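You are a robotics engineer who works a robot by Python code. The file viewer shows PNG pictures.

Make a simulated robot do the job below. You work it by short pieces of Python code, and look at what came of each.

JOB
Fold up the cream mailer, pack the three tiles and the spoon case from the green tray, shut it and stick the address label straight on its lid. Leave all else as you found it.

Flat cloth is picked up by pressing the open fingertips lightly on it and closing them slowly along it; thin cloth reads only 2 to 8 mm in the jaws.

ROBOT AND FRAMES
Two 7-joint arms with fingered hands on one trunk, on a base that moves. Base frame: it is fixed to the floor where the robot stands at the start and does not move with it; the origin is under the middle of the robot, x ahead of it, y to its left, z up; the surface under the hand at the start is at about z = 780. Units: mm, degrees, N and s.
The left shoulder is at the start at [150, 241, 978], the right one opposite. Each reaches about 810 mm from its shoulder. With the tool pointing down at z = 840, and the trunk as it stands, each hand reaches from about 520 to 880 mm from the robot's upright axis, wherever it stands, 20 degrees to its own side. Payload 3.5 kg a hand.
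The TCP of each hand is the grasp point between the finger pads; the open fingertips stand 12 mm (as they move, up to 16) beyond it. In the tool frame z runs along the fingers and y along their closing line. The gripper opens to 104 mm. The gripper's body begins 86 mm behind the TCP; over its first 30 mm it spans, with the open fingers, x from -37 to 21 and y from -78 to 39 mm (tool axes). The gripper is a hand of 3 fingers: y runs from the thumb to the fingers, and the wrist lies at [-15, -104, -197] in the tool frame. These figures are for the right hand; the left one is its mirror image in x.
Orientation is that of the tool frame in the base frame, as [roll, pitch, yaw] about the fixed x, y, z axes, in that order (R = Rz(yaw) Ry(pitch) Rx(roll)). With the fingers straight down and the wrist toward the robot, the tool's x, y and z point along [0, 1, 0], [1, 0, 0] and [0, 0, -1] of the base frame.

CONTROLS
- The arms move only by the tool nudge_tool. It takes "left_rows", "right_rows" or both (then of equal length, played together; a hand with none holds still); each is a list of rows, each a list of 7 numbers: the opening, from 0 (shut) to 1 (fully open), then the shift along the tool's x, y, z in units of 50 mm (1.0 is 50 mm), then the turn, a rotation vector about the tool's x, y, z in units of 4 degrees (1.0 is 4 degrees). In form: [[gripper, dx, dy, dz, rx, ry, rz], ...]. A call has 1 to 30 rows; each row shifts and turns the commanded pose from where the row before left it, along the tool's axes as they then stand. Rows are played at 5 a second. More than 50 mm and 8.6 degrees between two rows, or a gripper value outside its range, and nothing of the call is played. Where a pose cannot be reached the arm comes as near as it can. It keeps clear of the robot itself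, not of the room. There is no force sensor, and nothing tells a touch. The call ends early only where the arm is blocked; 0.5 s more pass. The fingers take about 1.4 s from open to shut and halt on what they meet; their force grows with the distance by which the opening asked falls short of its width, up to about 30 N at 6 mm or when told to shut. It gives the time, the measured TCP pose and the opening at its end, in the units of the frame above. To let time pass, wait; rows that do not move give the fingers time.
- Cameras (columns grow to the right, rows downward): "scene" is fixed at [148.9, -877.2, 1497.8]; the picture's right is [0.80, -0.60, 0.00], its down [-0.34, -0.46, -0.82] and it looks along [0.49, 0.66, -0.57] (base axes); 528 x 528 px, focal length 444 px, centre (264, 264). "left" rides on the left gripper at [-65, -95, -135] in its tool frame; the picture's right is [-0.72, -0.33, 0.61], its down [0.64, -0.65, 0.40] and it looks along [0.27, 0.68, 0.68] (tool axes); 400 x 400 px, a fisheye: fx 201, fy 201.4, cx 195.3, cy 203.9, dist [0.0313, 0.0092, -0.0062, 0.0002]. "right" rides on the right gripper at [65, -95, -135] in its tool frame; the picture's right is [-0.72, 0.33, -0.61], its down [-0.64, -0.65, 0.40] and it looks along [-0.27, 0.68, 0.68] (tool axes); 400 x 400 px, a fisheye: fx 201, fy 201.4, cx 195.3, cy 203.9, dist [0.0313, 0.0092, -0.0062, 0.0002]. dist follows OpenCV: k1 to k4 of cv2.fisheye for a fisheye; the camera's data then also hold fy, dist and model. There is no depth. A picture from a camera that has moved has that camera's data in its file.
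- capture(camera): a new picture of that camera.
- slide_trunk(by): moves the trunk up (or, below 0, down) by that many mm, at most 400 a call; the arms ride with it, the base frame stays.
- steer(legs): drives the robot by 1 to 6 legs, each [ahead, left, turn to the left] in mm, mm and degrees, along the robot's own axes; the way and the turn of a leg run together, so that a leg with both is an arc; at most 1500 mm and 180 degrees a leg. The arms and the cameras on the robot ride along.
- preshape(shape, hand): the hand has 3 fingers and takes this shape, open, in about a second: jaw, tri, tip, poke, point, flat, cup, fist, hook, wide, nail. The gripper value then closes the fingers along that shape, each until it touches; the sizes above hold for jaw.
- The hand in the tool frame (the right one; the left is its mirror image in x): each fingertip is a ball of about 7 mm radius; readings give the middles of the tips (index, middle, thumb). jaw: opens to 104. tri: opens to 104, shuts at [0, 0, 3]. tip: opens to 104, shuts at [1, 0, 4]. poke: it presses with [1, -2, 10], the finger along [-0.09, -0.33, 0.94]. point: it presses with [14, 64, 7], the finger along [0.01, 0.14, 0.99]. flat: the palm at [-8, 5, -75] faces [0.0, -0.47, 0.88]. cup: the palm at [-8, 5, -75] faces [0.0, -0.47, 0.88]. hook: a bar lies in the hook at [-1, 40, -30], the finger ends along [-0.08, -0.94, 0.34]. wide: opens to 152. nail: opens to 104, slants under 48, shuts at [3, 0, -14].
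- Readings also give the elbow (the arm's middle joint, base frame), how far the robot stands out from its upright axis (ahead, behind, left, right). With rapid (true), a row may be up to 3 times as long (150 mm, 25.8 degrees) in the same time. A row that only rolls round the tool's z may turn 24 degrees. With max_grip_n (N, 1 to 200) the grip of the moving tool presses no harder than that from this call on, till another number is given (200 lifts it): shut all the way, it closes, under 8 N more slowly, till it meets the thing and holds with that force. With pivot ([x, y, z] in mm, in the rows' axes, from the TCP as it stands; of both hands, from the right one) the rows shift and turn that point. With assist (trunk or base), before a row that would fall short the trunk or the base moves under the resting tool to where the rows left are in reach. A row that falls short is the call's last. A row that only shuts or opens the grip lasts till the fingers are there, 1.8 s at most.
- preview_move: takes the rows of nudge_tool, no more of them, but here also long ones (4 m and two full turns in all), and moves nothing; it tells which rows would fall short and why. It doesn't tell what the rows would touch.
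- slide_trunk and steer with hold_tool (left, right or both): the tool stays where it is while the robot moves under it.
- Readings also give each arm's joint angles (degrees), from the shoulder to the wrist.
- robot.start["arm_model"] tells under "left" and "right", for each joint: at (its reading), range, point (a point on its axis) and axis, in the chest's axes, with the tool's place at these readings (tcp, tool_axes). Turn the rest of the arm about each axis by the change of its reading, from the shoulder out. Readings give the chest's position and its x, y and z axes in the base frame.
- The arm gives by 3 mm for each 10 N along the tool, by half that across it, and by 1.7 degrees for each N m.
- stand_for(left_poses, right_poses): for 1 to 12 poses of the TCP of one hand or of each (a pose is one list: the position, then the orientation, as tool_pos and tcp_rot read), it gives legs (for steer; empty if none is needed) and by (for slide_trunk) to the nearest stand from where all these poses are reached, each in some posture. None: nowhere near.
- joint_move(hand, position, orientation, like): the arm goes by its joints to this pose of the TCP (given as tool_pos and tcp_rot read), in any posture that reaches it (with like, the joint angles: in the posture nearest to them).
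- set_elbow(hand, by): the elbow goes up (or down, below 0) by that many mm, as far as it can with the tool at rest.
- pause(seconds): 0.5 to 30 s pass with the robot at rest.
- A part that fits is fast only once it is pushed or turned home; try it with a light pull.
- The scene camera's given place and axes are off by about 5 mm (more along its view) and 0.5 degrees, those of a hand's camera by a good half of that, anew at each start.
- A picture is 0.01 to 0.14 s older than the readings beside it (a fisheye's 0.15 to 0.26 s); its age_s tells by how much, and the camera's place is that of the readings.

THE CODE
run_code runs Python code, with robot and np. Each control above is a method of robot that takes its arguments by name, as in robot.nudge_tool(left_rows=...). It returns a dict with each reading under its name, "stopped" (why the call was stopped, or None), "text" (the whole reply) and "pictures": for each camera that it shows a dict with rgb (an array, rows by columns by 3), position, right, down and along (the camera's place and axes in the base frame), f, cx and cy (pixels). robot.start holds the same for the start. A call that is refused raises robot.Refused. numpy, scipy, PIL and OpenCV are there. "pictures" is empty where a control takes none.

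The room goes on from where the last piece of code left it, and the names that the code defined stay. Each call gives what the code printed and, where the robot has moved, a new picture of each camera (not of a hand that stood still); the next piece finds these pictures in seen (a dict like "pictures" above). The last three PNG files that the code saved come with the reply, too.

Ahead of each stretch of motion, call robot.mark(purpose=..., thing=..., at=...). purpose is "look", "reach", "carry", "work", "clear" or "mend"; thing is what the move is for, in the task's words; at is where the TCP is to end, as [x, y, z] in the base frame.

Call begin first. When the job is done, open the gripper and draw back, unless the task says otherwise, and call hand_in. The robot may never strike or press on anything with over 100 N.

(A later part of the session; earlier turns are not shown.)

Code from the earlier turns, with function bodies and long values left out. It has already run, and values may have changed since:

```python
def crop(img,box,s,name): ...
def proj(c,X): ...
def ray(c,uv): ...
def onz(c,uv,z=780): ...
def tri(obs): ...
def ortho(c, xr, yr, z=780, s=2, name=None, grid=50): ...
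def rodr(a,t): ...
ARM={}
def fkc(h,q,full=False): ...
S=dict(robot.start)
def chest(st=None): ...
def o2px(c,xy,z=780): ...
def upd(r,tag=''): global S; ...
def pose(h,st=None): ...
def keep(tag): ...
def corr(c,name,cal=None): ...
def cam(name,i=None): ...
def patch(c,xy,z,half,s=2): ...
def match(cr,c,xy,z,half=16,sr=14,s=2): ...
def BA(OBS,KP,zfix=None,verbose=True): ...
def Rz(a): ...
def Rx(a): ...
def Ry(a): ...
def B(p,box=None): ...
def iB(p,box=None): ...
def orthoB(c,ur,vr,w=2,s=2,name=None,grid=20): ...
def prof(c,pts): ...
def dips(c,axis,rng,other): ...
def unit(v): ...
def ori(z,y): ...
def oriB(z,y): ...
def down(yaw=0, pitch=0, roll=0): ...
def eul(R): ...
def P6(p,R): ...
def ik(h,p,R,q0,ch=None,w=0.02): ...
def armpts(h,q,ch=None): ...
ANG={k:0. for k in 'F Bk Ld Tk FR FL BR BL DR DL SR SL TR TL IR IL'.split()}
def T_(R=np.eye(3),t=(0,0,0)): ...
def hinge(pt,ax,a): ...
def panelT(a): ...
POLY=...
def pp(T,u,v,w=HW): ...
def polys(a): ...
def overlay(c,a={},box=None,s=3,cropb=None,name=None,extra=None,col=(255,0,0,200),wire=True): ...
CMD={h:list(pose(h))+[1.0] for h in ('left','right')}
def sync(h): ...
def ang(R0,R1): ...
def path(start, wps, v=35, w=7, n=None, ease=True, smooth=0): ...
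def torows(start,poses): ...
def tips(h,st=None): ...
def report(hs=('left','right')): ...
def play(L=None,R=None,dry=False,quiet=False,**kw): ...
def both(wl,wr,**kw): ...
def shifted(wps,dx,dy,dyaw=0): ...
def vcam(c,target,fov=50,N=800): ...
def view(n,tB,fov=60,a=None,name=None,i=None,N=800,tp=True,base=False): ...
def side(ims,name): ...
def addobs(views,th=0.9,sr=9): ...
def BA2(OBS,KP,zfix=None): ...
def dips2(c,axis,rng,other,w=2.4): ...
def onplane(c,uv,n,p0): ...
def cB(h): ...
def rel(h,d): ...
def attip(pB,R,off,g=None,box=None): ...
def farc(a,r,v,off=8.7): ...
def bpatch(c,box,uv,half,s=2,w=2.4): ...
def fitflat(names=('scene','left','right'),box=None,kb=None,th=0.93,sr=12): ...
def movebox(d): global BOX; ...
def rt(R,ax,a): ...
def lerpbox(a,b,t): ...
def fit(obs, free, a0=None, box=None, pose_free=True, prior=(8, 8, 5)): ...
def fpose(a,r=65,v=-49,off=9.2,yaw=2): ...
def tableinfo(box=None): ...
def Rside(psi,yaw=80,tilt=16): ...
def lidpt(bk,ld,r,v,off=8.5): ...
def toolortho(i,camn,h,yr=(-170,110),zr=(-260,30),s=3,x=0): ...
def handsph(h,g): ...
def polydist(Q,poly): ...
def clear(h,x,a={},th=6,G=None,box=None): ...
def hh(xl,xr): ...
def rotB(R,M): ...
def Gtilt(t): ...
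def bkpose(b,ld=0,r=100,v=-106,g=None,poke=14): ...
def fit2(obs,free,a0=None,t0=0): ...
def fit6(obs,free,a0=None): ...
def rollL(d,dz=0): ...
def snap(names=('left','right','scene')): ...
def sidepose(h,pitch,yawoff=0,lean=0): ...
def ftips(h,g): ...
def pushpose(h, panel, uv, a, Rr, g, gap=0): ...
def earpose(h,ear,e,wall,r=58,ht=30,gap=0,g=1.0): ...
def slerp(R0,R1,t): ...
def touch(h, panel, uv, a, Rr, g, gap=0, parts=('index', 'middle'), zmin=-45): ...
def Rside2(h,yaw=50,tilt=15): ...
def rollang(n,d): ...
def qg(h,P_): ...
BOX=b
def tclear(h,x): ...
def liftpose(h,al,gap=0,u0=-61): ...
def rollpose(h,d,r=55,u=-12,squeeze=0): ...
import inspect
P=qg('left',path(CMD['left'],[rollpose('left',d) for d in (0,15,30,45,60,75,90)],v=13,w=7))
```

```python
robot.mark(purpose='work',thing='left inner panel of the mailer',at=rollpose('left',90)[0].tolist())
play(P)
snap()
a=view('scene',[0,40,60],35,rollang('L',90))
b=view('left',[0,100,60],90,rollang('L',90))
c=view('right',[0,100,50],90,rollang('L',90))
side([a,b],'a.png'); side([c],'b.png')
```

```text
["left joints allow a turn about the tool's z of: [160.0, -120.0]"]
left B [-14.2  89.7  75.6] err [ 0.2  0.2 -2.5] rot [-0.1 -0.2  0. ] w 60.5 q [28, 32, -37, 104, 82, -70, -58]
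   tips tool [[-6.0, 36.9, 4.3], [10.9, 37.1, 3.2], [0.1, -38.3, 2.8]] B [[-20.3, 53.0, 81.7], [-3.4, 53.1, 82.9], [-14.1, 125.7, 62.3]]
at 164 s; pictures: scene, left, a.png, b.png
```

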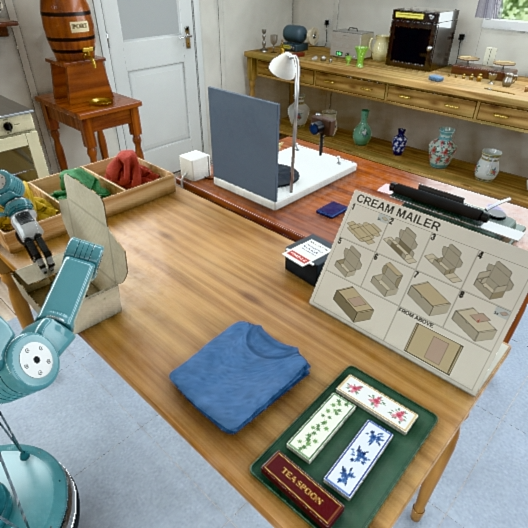

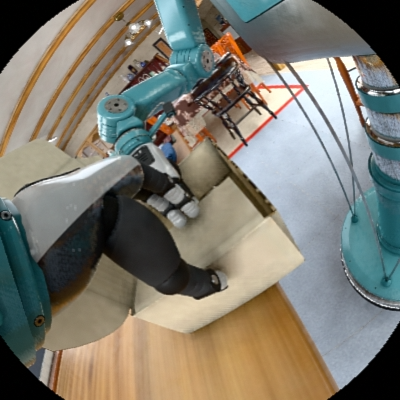

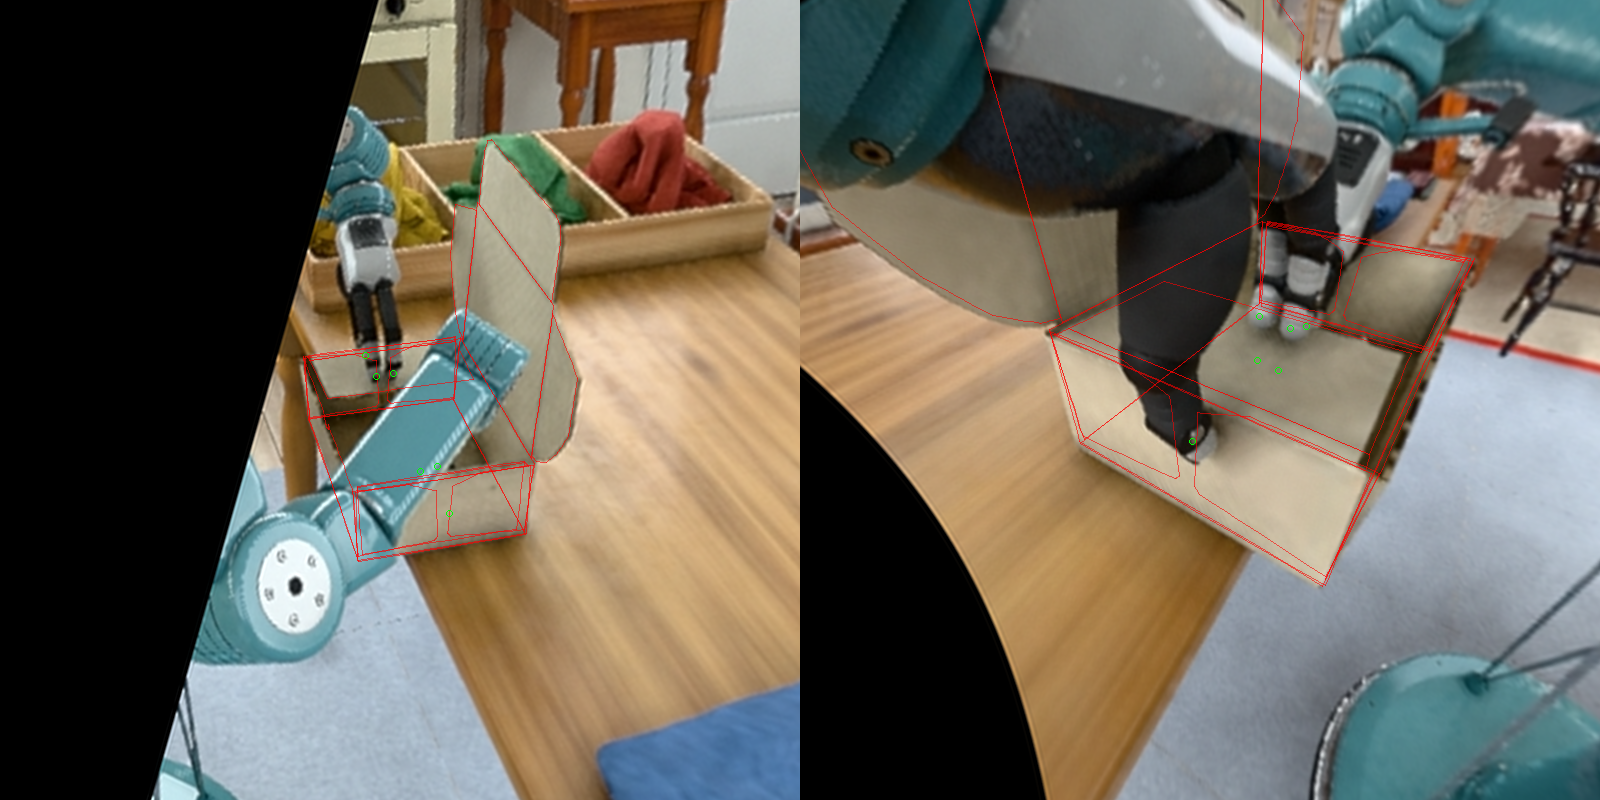

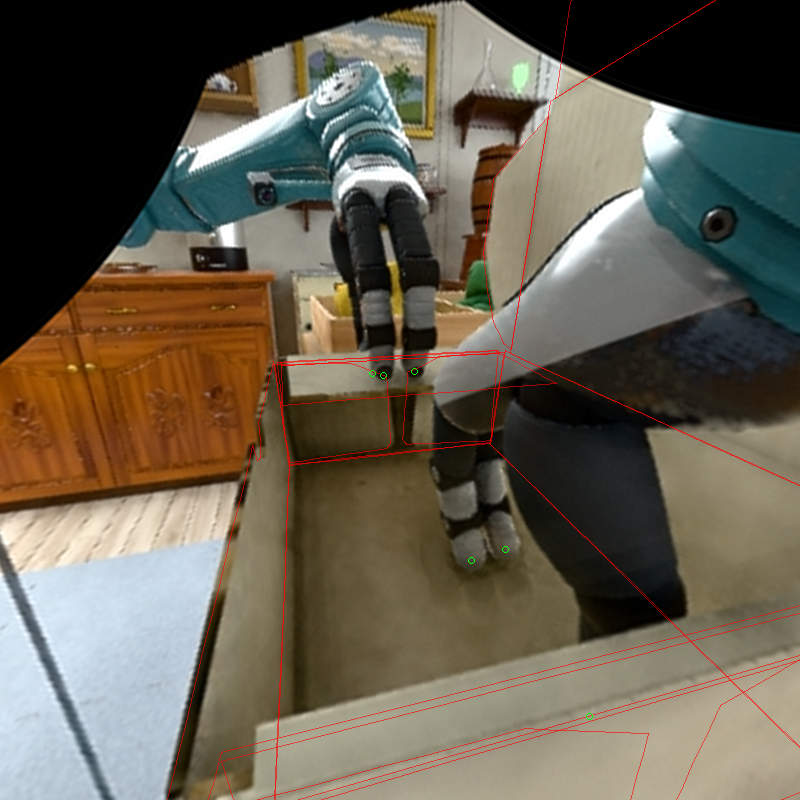

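```python
robot.mark(purpose='work',thing='left inner panel of the mailer',at=rollpose('left',180)[0].tolist())
P=qg('left',[rollpose('left',d) for d in (96,106,117,128,138,147,154)])
play(P)
snap()
b=view('left',[0,100,50],80,rollang('L',154))
c=view('right',[0,100,40],60,rollang('L',154))
side([b,c],'a.png')
```

```text
["left joints allow a turn about the tool's z of: [160.0, -110.0]"]
left B [-14.1 101.7  30.3] err [ 0.3  0.9 -1.9] rot [-0.  -0.2 -0.1] w 39.1 q [31, 30, -45, 102, 69, -72, -53]
   tips tool [[-6.3, 24.1, 2.2], [11.5, 24.9, 3.3], [0.0, -24.3, 1.5]] B [[-20.4, 77.5, 29.4], [-2.6, 76.6, 28.4], [-14.0, 125.8, 27.5]]
at 166 s; pictures: scene, left, a.png
```

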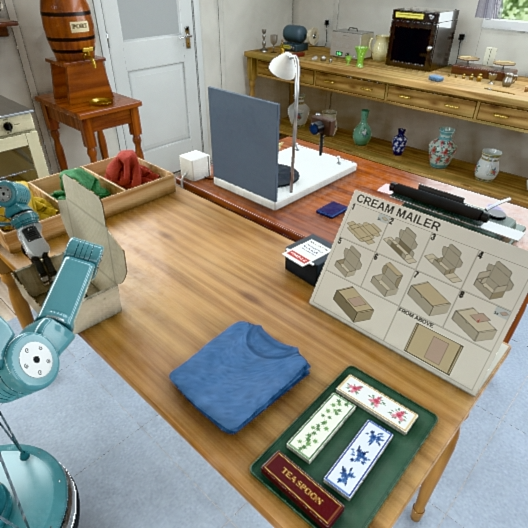

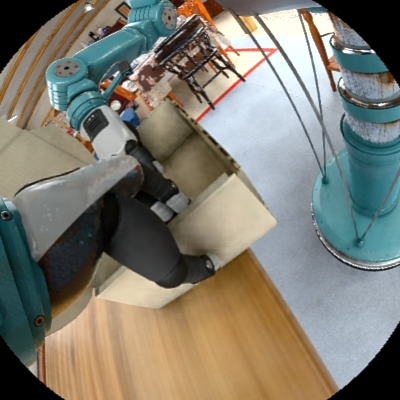

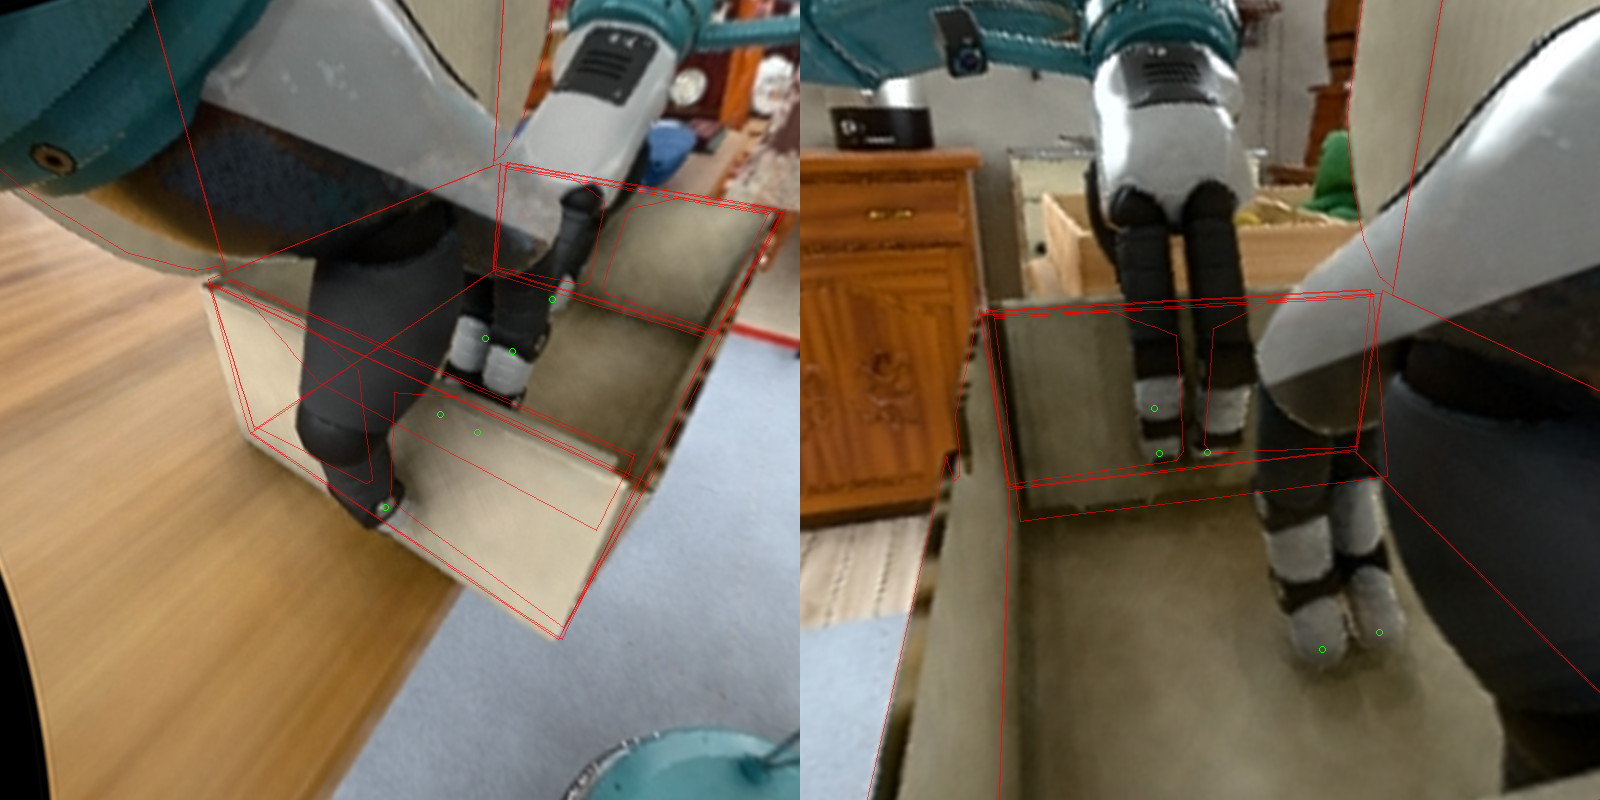

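```python
P=[]
for d,w in ((160,31),(167,30.5),(174,30),(180,30)):
    x=rollpose('left',d); b=iB(x[0]); b[2]=w; P.append([B(b),x[1],x[2]])
P.append([P[-1][0],P[-1][1],0.0]); P.append(P[-1])
play(qg('left',P))
snap()
b=view('left',[0,100,50],80,rollang('L',180))
c=view('right',[0,100,40],60,rollang('L',180))
side([b,c],'a.png')
```

```text
["left joints allow a turn about the tool's z of: [160.0, -120.0]"]
left B [-13.8 112.9  28.6] err [ 0.6  0.5 -1.4] rot [-0.1 -0.1 -0.1] w 12.3 q [32, 31, -45, 102, 68, -74, -52]
   tips tool [[-3.9, 9.3, 2.5], [11.7, 10.2, 1.4], [-0.1, -8.3, 1.0]] B [[-17.8, 103.6, 26.1], [-2.2, 102.7, 27.2], [-13.9, 121.2, 27.6]]
at 168 s; pictures: scene, left, a.png
```

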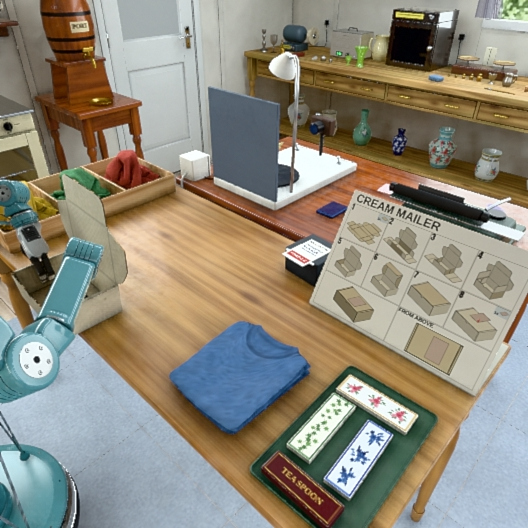

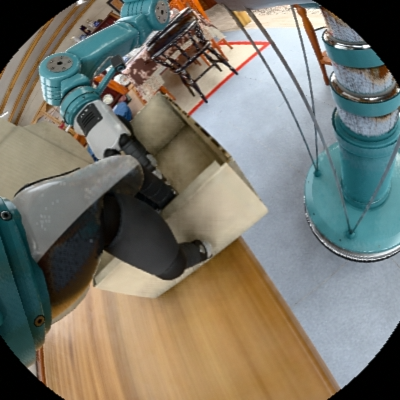

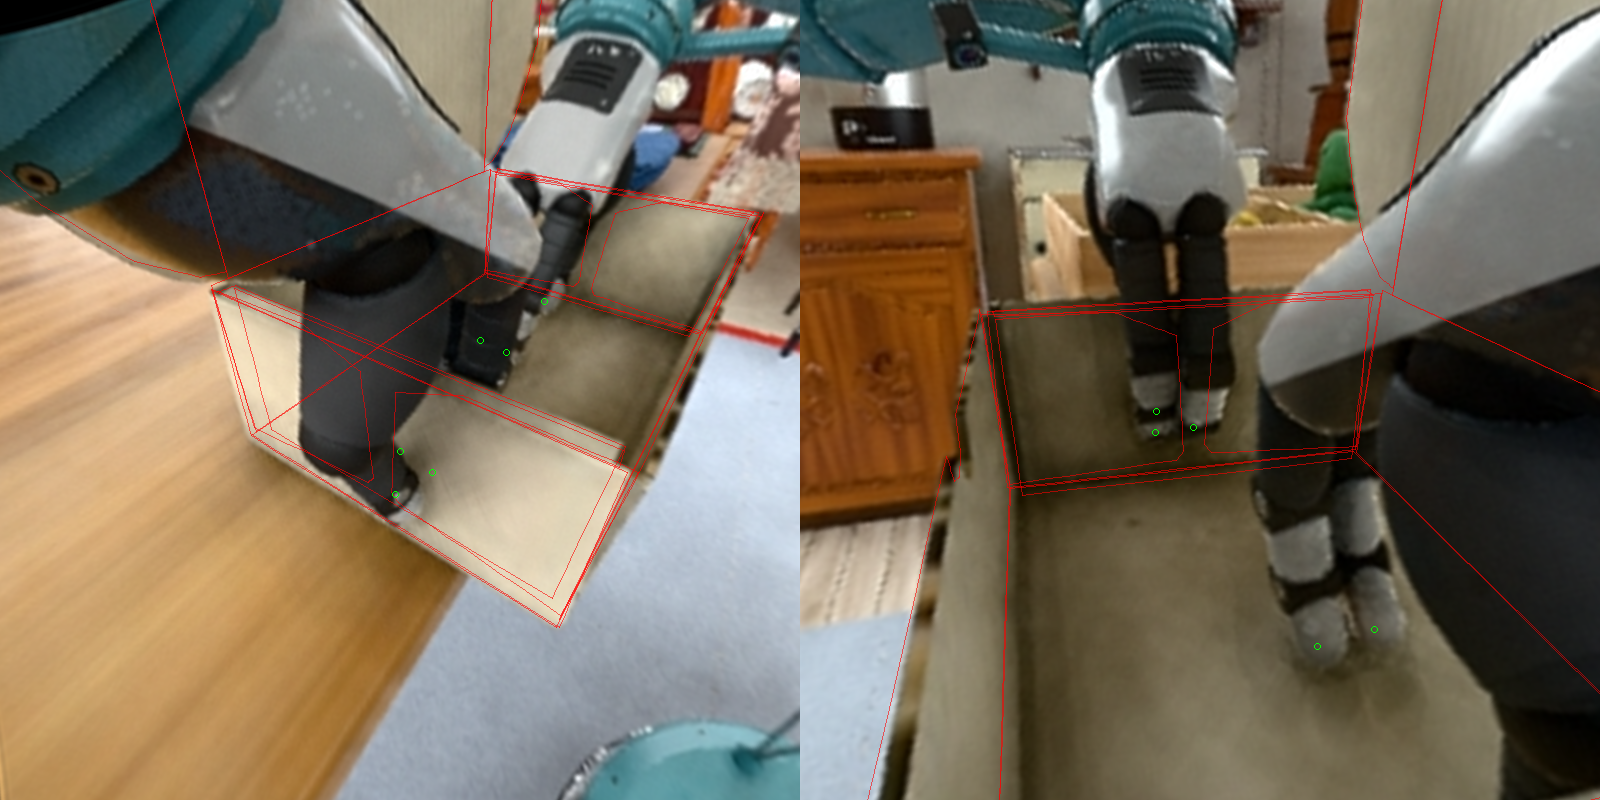

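```python
ANG.update(rollang('L',180)); print(ANG)
for k in ('Ld','Tk','DR','DL','Bk','F'): print(k,np.round(POLY[k],1).tolist())
print({k:v for k,v in S.items() if not k.startswith(('left','right','pictures','text'))})
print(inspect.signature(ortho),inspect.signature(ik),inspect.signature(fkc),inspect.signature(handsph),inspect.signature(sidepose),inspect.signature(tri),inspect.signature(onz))
ortho(cam('scene'),(200,950),(-780,350),781,1.2,'a.png')
```

```text
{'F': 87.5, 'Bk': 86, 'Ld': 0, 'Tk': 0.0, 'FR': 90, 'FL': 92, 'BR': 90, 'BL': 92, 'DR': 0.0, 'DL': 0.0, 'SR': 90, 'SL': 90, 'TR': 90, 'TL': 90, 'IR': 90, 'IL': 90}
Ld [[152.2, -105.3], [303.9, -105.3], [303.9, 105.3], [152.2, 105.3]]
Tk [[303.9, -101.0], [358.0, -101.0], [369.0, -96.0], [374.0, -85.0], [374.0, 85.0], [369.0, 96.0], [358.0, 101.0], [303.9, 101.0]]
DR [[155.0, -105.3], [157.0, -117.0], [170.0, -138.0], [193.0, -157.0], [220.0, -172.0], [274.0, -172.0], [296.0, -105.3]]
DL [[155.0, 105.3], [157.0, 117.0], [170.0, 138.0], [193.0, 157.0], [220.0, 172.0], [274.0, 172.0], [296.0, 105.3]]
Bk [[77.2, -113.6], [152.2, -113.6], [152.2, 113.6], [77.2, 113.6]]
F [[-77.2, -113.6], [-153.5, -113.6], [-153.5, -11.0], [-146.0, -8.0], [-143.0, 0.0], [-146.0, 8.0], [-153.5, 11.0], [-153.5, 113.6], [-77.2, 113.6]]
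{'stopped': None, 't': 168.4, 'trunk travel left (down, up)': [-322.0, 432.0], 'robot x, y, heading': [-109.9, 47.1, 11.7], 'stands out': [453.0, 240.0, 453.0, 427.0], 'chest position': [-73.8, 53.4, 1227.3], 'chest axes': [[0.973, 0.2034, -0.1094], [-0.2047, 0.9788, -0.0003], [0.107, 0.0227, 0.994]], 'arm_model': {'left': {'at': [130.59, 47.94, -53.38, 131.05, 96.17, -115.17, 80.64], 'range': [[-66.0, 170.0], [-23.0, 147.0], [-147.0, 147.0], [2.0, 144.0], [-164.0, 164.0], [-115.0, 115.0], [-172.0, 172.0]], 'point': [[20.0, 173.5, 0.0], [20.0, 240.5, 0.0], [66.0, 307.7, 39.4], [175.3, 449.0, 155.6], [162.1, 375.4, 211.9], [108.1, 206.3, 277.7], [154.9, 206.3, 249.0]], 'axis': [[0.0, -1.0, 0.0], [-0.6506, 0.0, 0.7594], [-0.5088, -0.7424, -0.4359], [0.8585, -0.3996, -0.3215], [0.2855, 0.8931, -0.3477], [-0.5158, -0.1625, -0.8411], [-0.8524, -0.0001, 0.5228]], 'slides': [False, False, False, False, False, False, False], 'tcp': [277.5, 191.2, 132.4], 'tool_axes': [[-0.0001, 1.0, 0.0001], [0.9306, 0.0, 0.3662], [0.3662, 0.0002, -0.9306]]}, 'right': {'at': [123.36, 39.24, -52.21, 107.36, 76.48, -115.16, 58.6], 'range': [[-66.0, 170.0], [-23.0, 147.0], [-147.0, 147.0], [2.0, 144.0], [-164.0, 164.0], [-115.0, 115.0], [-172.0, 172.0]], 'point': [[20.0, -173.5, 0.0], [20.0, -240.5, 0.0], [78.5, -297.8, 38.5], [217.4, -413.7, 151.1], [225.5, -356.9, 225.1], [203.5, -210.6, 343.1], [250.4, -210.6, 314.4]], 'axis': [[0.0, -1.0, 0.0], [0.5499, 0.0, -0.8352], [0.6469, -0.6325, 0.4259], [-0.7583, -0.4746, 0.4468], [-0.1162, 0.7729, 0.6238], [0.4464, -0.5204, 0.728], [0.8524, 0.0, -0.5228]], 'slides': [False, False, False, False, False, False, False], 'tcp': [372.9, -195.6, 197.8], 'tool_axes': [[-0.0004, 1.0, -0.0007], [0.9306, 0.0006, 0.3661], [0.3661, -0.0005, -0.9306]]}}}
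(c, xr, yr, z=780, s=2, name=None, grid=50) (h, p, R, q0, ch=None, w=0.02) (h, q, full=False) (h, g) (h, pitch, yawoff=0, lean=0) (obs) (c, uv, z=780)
at 168 s; pictures: a.png
```

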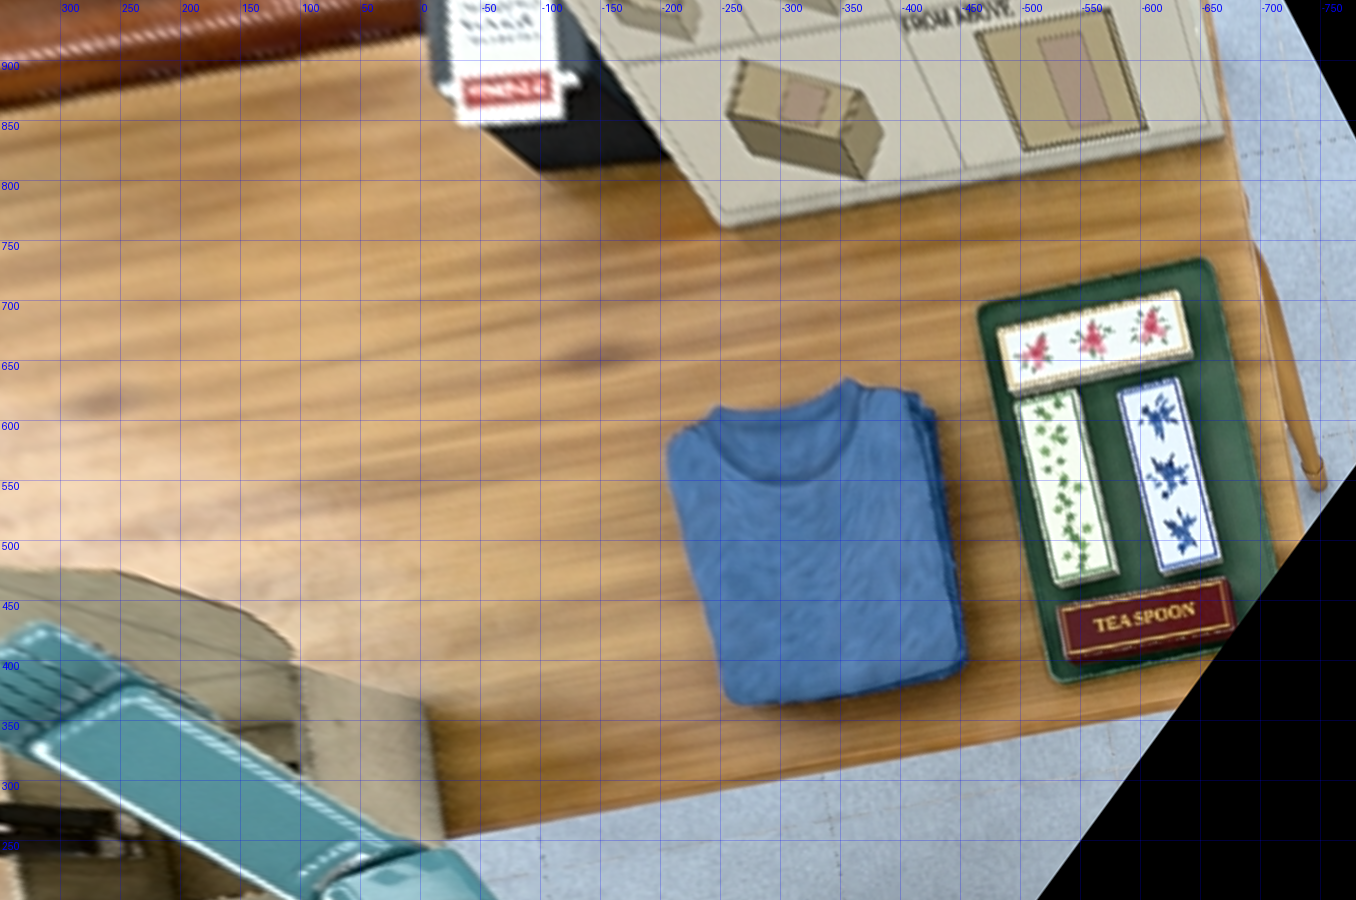

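```python
from PIL import Image, ImageDraw
# average several frames to cut the grain
def avgcam(n,k=6):
    ims=[]
    for i in range(k):
        p=robot.capture(camera=n)['pictures'][n]; ims.append(p['rgb'].astype(float))
    p=dict(p); p['rgb']=np.clip(np.mean(ims,0),0,255).astype(np.uint8); seen[n]=p
avgcam('scene')
ortho(cam('scene'),(360,740),(-740,-440),795,3.2,'a.png')
im=Image.fromarray(seen['scene']['rgb']).crop((240,355,450,528)).resize((210*6,173*6),Image.LANCZOS); im.save('b.png')
```

```text
at 168 s; pictures: a.png, b.png
```

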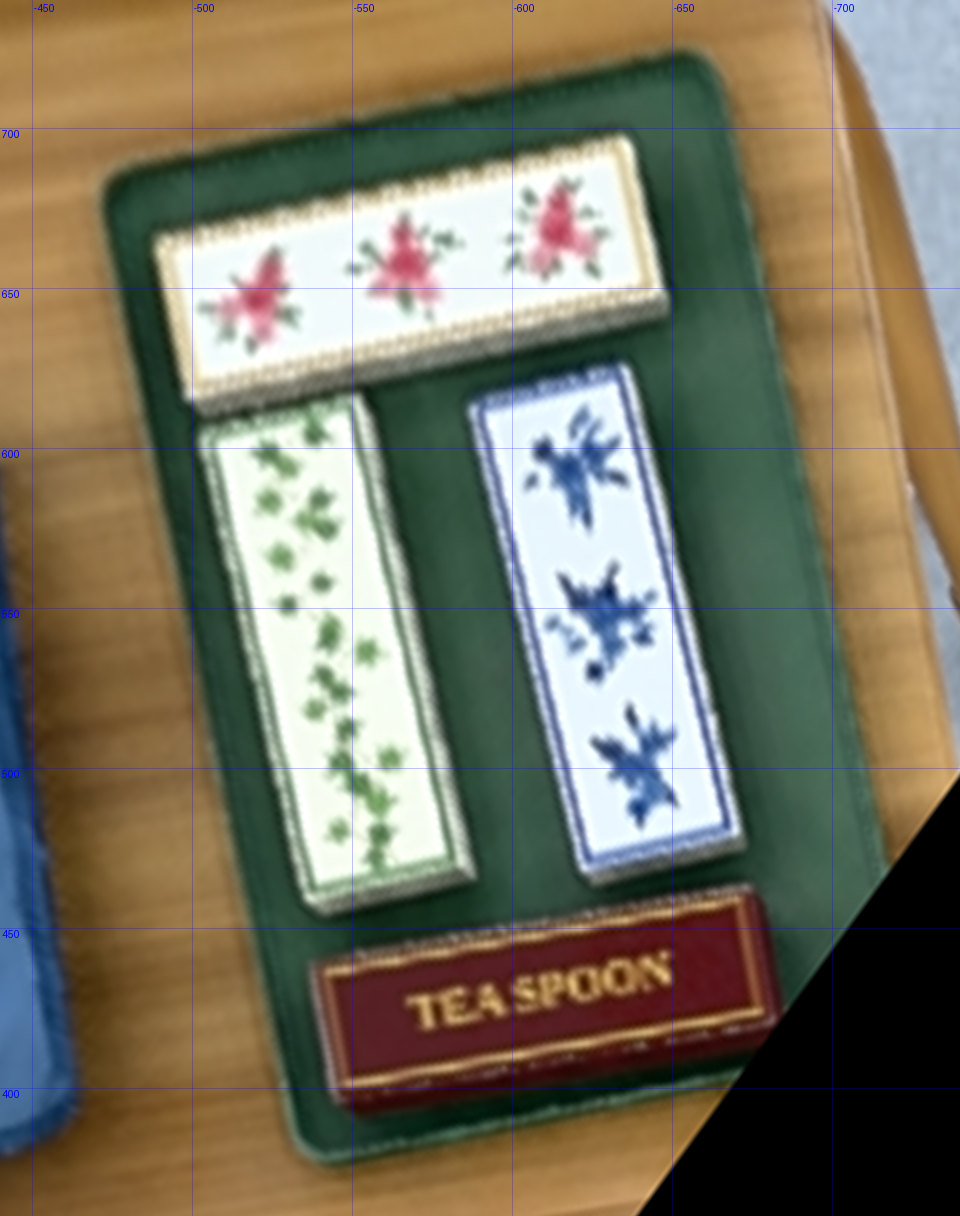

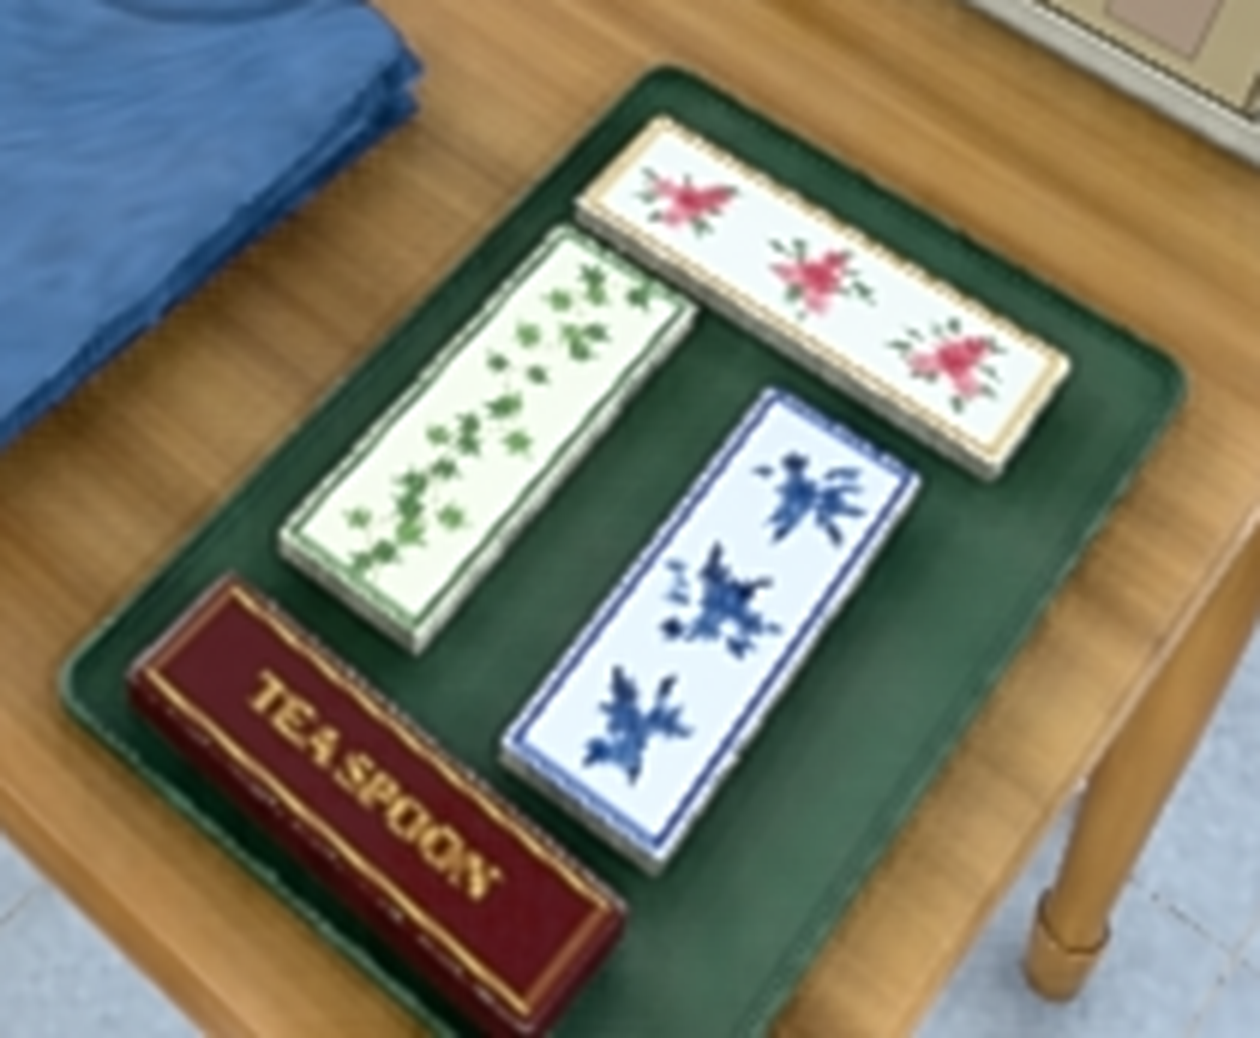

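```python
def chestat(bx,by,hd,tr):
    f=tr/243; ah=133.4+(36.7-133.4)*f; pt=21.5+(6.3-21.5)*f
    return np.array([bx,by,985.7+241.6*f])+Rz(hd)@[ah,0,0], Rz(hd)@Ry(pt)
def dn(yaw,pitch=0,roll=0): return Rz(yaw)@Ry(-pitch)@Rx(roll)@ori([0,0,-1],[1,0,0])
def keyposes(box):
    by=box['yaw']; K=[]
    K+=[('blue','right',[547,-629,793],dn(13.4-90)),('ivy','right',[538,-544,793],dn(12.9-90)),('rose','right',[657,-568,793],dn(12.5)),('case','right',[425,-615,797],dn(10))]
    K+=[('put','right',B([0,0,12],box),dn(by)),('putup','right',B([-10,0,120],box),dn(by))]
    for h,s in(('right',-1),('left',1)):
        K+=[('D1',h,B([90,s*110,180],box),Rz(by)@Ry(-25)@dn(-s*105)),('D2',h,B([50,s*72,185],box),Rz(by)@Ry(-25)@dn(-s*50))]
    K+=[('T','right',B([95,0,245],box),dn(by,55)),('T2','right',B([40,0,200],box),dn(by,80)),('C1','right',B([70,0,210],box),dn(by,0)),('C2','right',B([-50,0,85],box),dn(by,40)),('P','left',B([-14,113,40],box),dn(by-90))]
    return K
def evalstand(bx,by,hd,tr,box,verbose=True):
    ch=chestat(bx,by,hd,tr); out=[]
    for n,h,p,R in keyposes(box):
        best=None
        for q0 in ([24,26,-40,103,56,-70,-51],[30,20,0,80,90,-60,0],[40,40,-30,70,90,-50,40]):
            q,e=ik(h,p,R,q0,ch); m=np.min(np.minimum(q-ARM[h]['rng'][:,0],ARM[h]['rng'][:,1]-q))
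            if best is None or (e-min(m,25)*0.02)<(best[1]-min(best[2],25)*0.02): best=(q,e,m)
        wr=np.asarray(p)+R@[-15 if h=='right' else 15,-104,-197]; sh=ch[0]+ch[1]@[20,-240.5 if h=='right' else 240.5,0]
        out.append(f"{n}{h[0]} e{best[1]:.0f} m{best[2]:.0f} d{np.linalg.norm(wr-sh):.0f}")
    print((bx,by,hd,tr),'edge',round(float((np.array([228.6,149.6,0])-[bx,by,0])@Rz(9.9)[:,0])),' | '.join(out))
nb=dict(o=np.array([410,-50,781.7]),yaw=10)
for st in ((-40,-170,10,243),(-40,-170,10,150),(-40,-170,10,80),(-20,-200,10,150),(-20,-200,10,243)):
    evalstand(*st,nb)
```

```text
(-40, -170, 10, 243) edge 320 bluer e0 m35 d526 | ivyr e0 m23 d504 | roser e6 m10 d591 | caser e0 m49 d434 | putr e0 m27 d466 | putupr e0 m16 d415 | D1r e0 m32 d463 | D2r e0 m29 d360 | D1l e0 m30 d457 | D2l e0 m24 d342 | Tr e0 m29 d423 | T2r e0 m8 d472 | C1r e0 m20 d460 | C2r e0 m28 d411 | Pl e0 m34 d458
(-40, -170, 10, 150) edge 320 bluer e0 m19 d460 | ivyr e0 m7 d434 | roser e0 m53 d531 | caser e0 m31 d372 | putr e0 m14 d402 | putupr e0 m1 d371 | D1r e0 m35 d422 | D2r e0 m17 d311 | D1l e0 m31 d416 | D2l e0 m12 d290 | Tr e0 m23 d369 | T2r e0 m1 d396 | C1r e0 m7 d433 | C2r e0 m23 d341 | Pl e0 m25 d389
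(-40, -170, 10, 80) edge 320 bluer e0 m11 d420 | ivyr e0 m0 d390 | roser e0 m42 d495 | caser e0 m24 d339 | putr e0 m5 d364 | putupr e0 m0 d353 | D1r e0 m27 d407 | D2r e0 m13 d293 | D1l e0 m23 d400 | D2l e0 m8 d270 | Tr e0 m10 d343 | T2r e0 m26 d348 | C1r e0 m1 d428 | C2r e0 m14 d300 | Pl e0 m26 d347
(-20, -200, 10, 150) edge 305 bluer e0 m14 d433 | ivyr e0 m2 d412 | roser e0 m50 d502 | caser e0 m24 d339 | putr e0 m13 d415 | putupr e0 m0 d386 | D1r e0 m36 d415 | D2r e0 m17 d313 | D1l e0 m30 d403 | D2l e0 m8 d273 | Tr e0 m18 d385 | T2r e0 m0 d413 | C1r e0 m7 d443 | C2r e0 m20 d363 | Pl e0 m26 d378
(-20, -200, 10, 243) edge 305 bluer e0 m28 d502 | ivyr e0 m18 d484 | roser e0 m39 d564 | caser e0 m40 d404 | putr e0 m22 d477 | putupr e0 m15 d428 | D1r e0 m33 d455 | D2r e0 m25 d360 | D1l e0 m29 d444 | D2l e0 m21 d326 | Tr e0 m24 d435 | T2r e0 m5 d485 | C1r e0 m19 d468 | C2r e0 m23 d428 | Pl e0 m34 d447
at 168 s; pictures: none, as the robot has not moved
```

```python
NB=dict(o=np.array([408,-48,781.7]),yaw=10.0)
def carried(x,b0,b1):
    return [B(iB(x[0],b0),b1),Rz(b1['yaw']-b0['yaw'])@x[1],x[2]]
ST1=(-25,-210,10.0); x0,y0,h0=S['robot x, y, heading']
def prestand(p,R):
    M=Rz(h0-ST1[2]); return M@(np.array(p,float)-[ST1[0],ST1[1],0])+[x0,y0,0], M@R
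ph,Rh=prestand([590,-560,905],dn(12.5))
print(ph)
up=path(CMD['right'],[(rel('right',[-6,0,105]),None,0.53)],v=26)
Rr=path(CMD['right'],[(rel('right',[-6,0,110]),None,0.53),(rel('right',[-10,-130,135]),slerp(CMD['right'][1],Rh,0.3),0.6),(ph,Rh,0.7)],v=32,w=7.5,smooth=1)
n=len(Rr); print(n)
xl=carried(CMD['left'],BOX,NB)
mid=dict(o=np.array([345,60,781.7]),yaw=8.5)
Ll=[list(CMD['left'])]*5+path(CMD['left'],[carried(CMD['left'],BOX,mid),xl],n=n-5,smooth=2)
for l,r in zip(Ll,Rr):
    M=l[1]@CMD['left'][1].T; yw=BOX['yaw']+np.degrees(np.arctan2(M[1,0],M[0,0])); bx=dict(o=l[0]-Rz(yw)@iB(CMD['left'][0]),yaw=yw)
    print(bx['o'].round(0),iB(r[0],bx).round(0),clear('right',r,th=25,box=bx),hh(l,r))
Rr=qg('right',Rr)
play(Ll,Rr,dry=True)
```

```text
[ 515.2124994  -284.50121093  905.        ]
19
[271. 100. 782.] [ 12. -47.  27.] BR:thumb[z-38]9 FR:thumb[z-38]14 IR:thumb[z-52]4 SR:thumb[z-52]12 TR:thumb[z-52]4 floor:index[z4]14 floor:middle[z4]15 floor:thumb[z3]13 table[thumb]16 middle-middle 48
[271. 100. 782.] [ 10. -47.  53.] BR:thumb[z-17]10 FR:thumb[z-17]16 IR:thumb[z-24]4 SR:thumb[z-24]12 TR:thumb[z-24]5 middle-middle 52
[271. 100. 782.] [  9. -47.  84.] BR:thumb[z-4]25 IR:thumb[z-10]16 SR:thumb[z-10]21 TR:thumb[z-10]15 middle-middle 59
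[271. 100. 782.] [  7. -54. 109.]  palm2-middle 71
[271. 100. 782.] [  6. -74. 122.]  palm2-middle 96
[281.  95. 782.] [ -4. -96. 129.]  middle-middle 119
[293.  88. 782.] [ -17. -118.  134.]  middle-middle 142
[307.  81. 782.] [ -29. -138.  139.]  middle-index 164
[321.  73. 782.] [ -33. -154.  141.]  middle-index 181
[334.  64. 782.] [ -30. -169.  140.]  middle-index 195
[346.  54. 782.] [ -22. -180.  138.]  middle-index 208
[355.  42. 782.] [ -11. -191.  136.]  middle-index 221
[364.  28. 782.] [   0. -200.  134.]  middle-index 234
[372.  14. 782.] [  12. -209.  132.] DR:middle[z-42]19 middle-index 247
[380.   0. 782.] [  24. -218.  130.] DR:index[z-37]23 DR:middle[z-43]24 middle-index 262
[388. -13. 782.] [  36. -228.  128.]  middle-index 277
[396. -27. 782.] [  47. -238.  126.]  middle-index 294
[403. -38. 782.] [  57. -247.  125.]  palm1-cam 290
[408. -48. 782.] [  65. -252.  123.]  palm1-cam 288
preview 19 rows: every row is in reach
left fingertips at the last pose, as now bent (base frame): [[372.0, 50.0, 809.0], [387.0, 52.0, 810.0], [373.0, 69.0, 810.0]]
right fingertips at the last pose, as now bent (base frame): [[547.0, -269.0, 900.0], [551.0, -286.0, 900.0], [480.0, -293.0, 901.0]]
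at 168 s; pictures: scene
```

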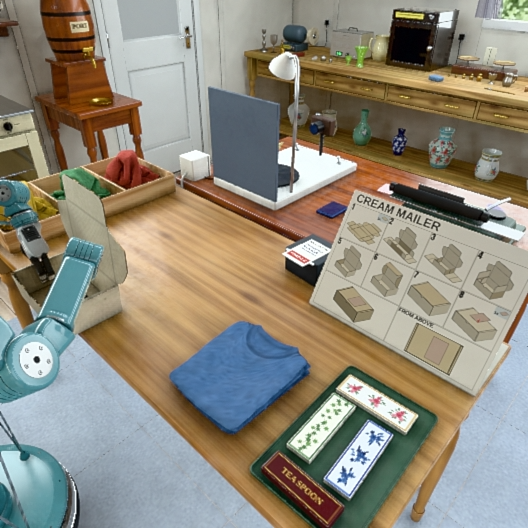

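```python
ph,Rh=prestand([570,-570,905],dn(12.5))
Rr=qg('right',path(CMD['right'],[(rel('right',[-10,7,110]),None,0.53),(rel('right',[-14,-130,135]),slerp(CMD['right'][1],Rh,0.3),0.6),(ph,Rh,0.7)],v=32,w=7.5,smooth=1,n=19))
robot.mark(purpose='carry',thing='the folded mailer, slid fully onto the table',at=xl[0].tolist())
play(Ll,Rr)
BOX=dict(NB)
snap()
a=view('scene',[0,0,90],35,{})
b=view('left',[0,60,50],90,{})
side([a,b],'a.png')
```

```text
["left joints allow a turn about the tool's z of: [20.0, -80.0]", "right joints allow a turn about the tool's z of: [150.0, -80.0]"]
left B [ 97.2 -52.7  30.4] err [0.  0.  0.4] rot [ 0.2 -0.2  0. ] w 11.1 q [52, -2, -54, 59, 62, -67, -52]
   tips tool [[-7.2, 10.5, 2.5], [10.3, 9.2, 1.1], [-0.1, -8.3, 1.0]] B [[90.5, -63.5, 27.8], [107.9, -61.4, 29.3], [96.7, -44.4, 29.4]]
right B [ 173.1 -421.4  123.4] err [ 1.5 -0.5  0.1] rot [ 0.  -0.1  0.3] w 74.3 q [24, 46, 0, 91, 48, -71, -2]
   tips tool [[6.2, 42.8, 3.9], [-10.6, 43.4, 3.8], [0.1, -43.8, 3.0]] B [[214.8, -410.0, 119.6], [217.5, -426.6, 119.7], [129.6, -426.7, 120.3]]
at 174 s; pictures: scene, right, left, a.png
```

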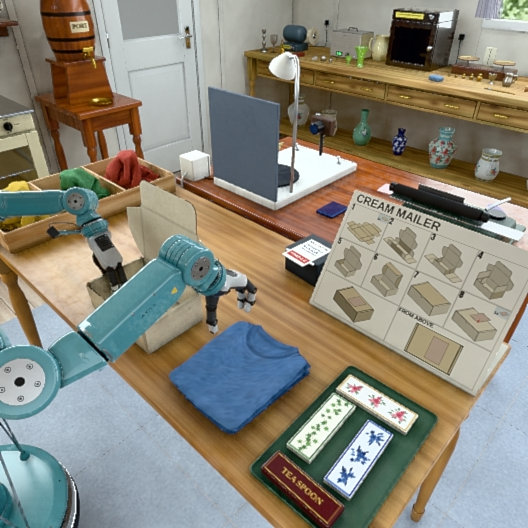

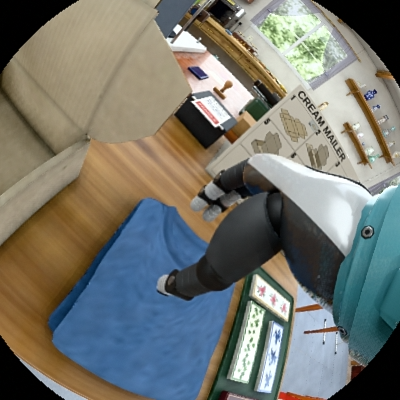

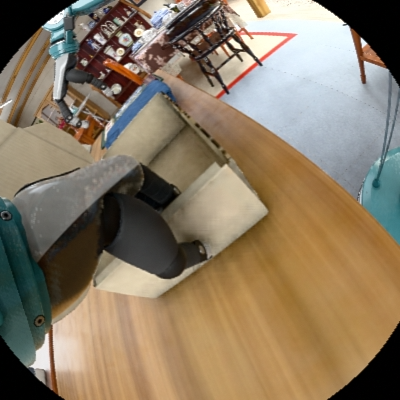

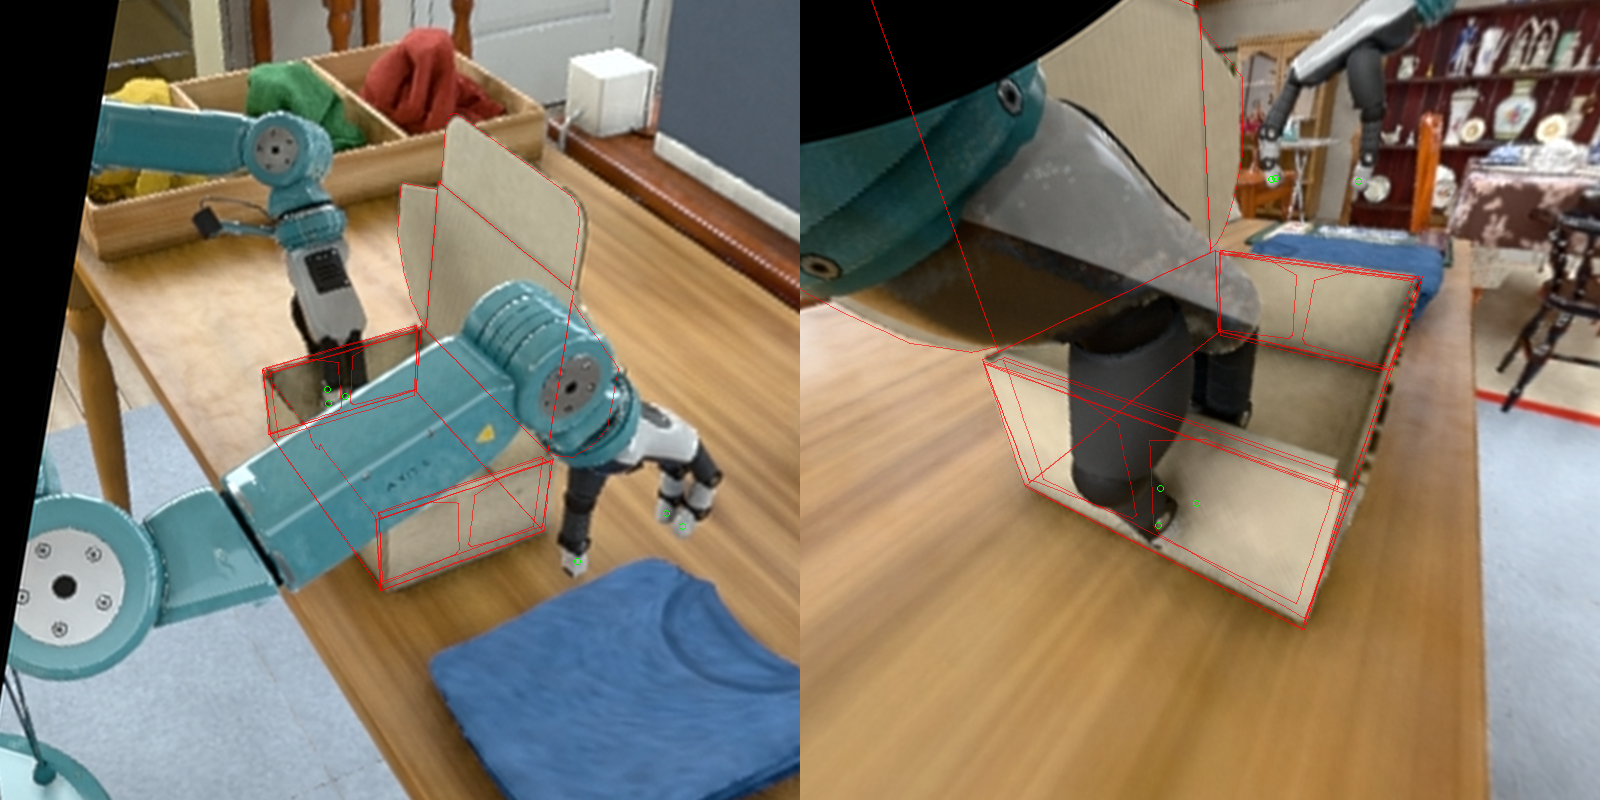

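```python
robot.mark(purpose='clear',thing='left wall of the mailer',at=B([-10,200,150]).tolist())
play([[CMD['left'][0],CMD['left'][1],0.36]])
snap()
a=view('scene',[0,100,40],14,{})
b=view('left',[0,90,50],70,None)
c=view('right',[0,60,50],70,{})
side([a,b],'a.png'); c.save('b.png')
```

```text
["left joints allow a turn about the tool's z of: [20.0, -80.0]"]
left B [-14.3 112.6  30.5] err [0.2 0.1 0.5] rot [ 0.1 -0.2  0.1] w 37.0 q [52, -2, -54, 59, 62, -67, -52]
   tips tool [[-6.1, 24.4, 4.4], [11.4, 26.6, 2.9], [0.9, -25.1, 2.9]] B [[-20.3, 88.2, 26.0], [-2.8, 86.0, 27.6], [-13.4, 137.7, 27.6]]
at 175 s; pictures: scene, left, a.png, b.png
```

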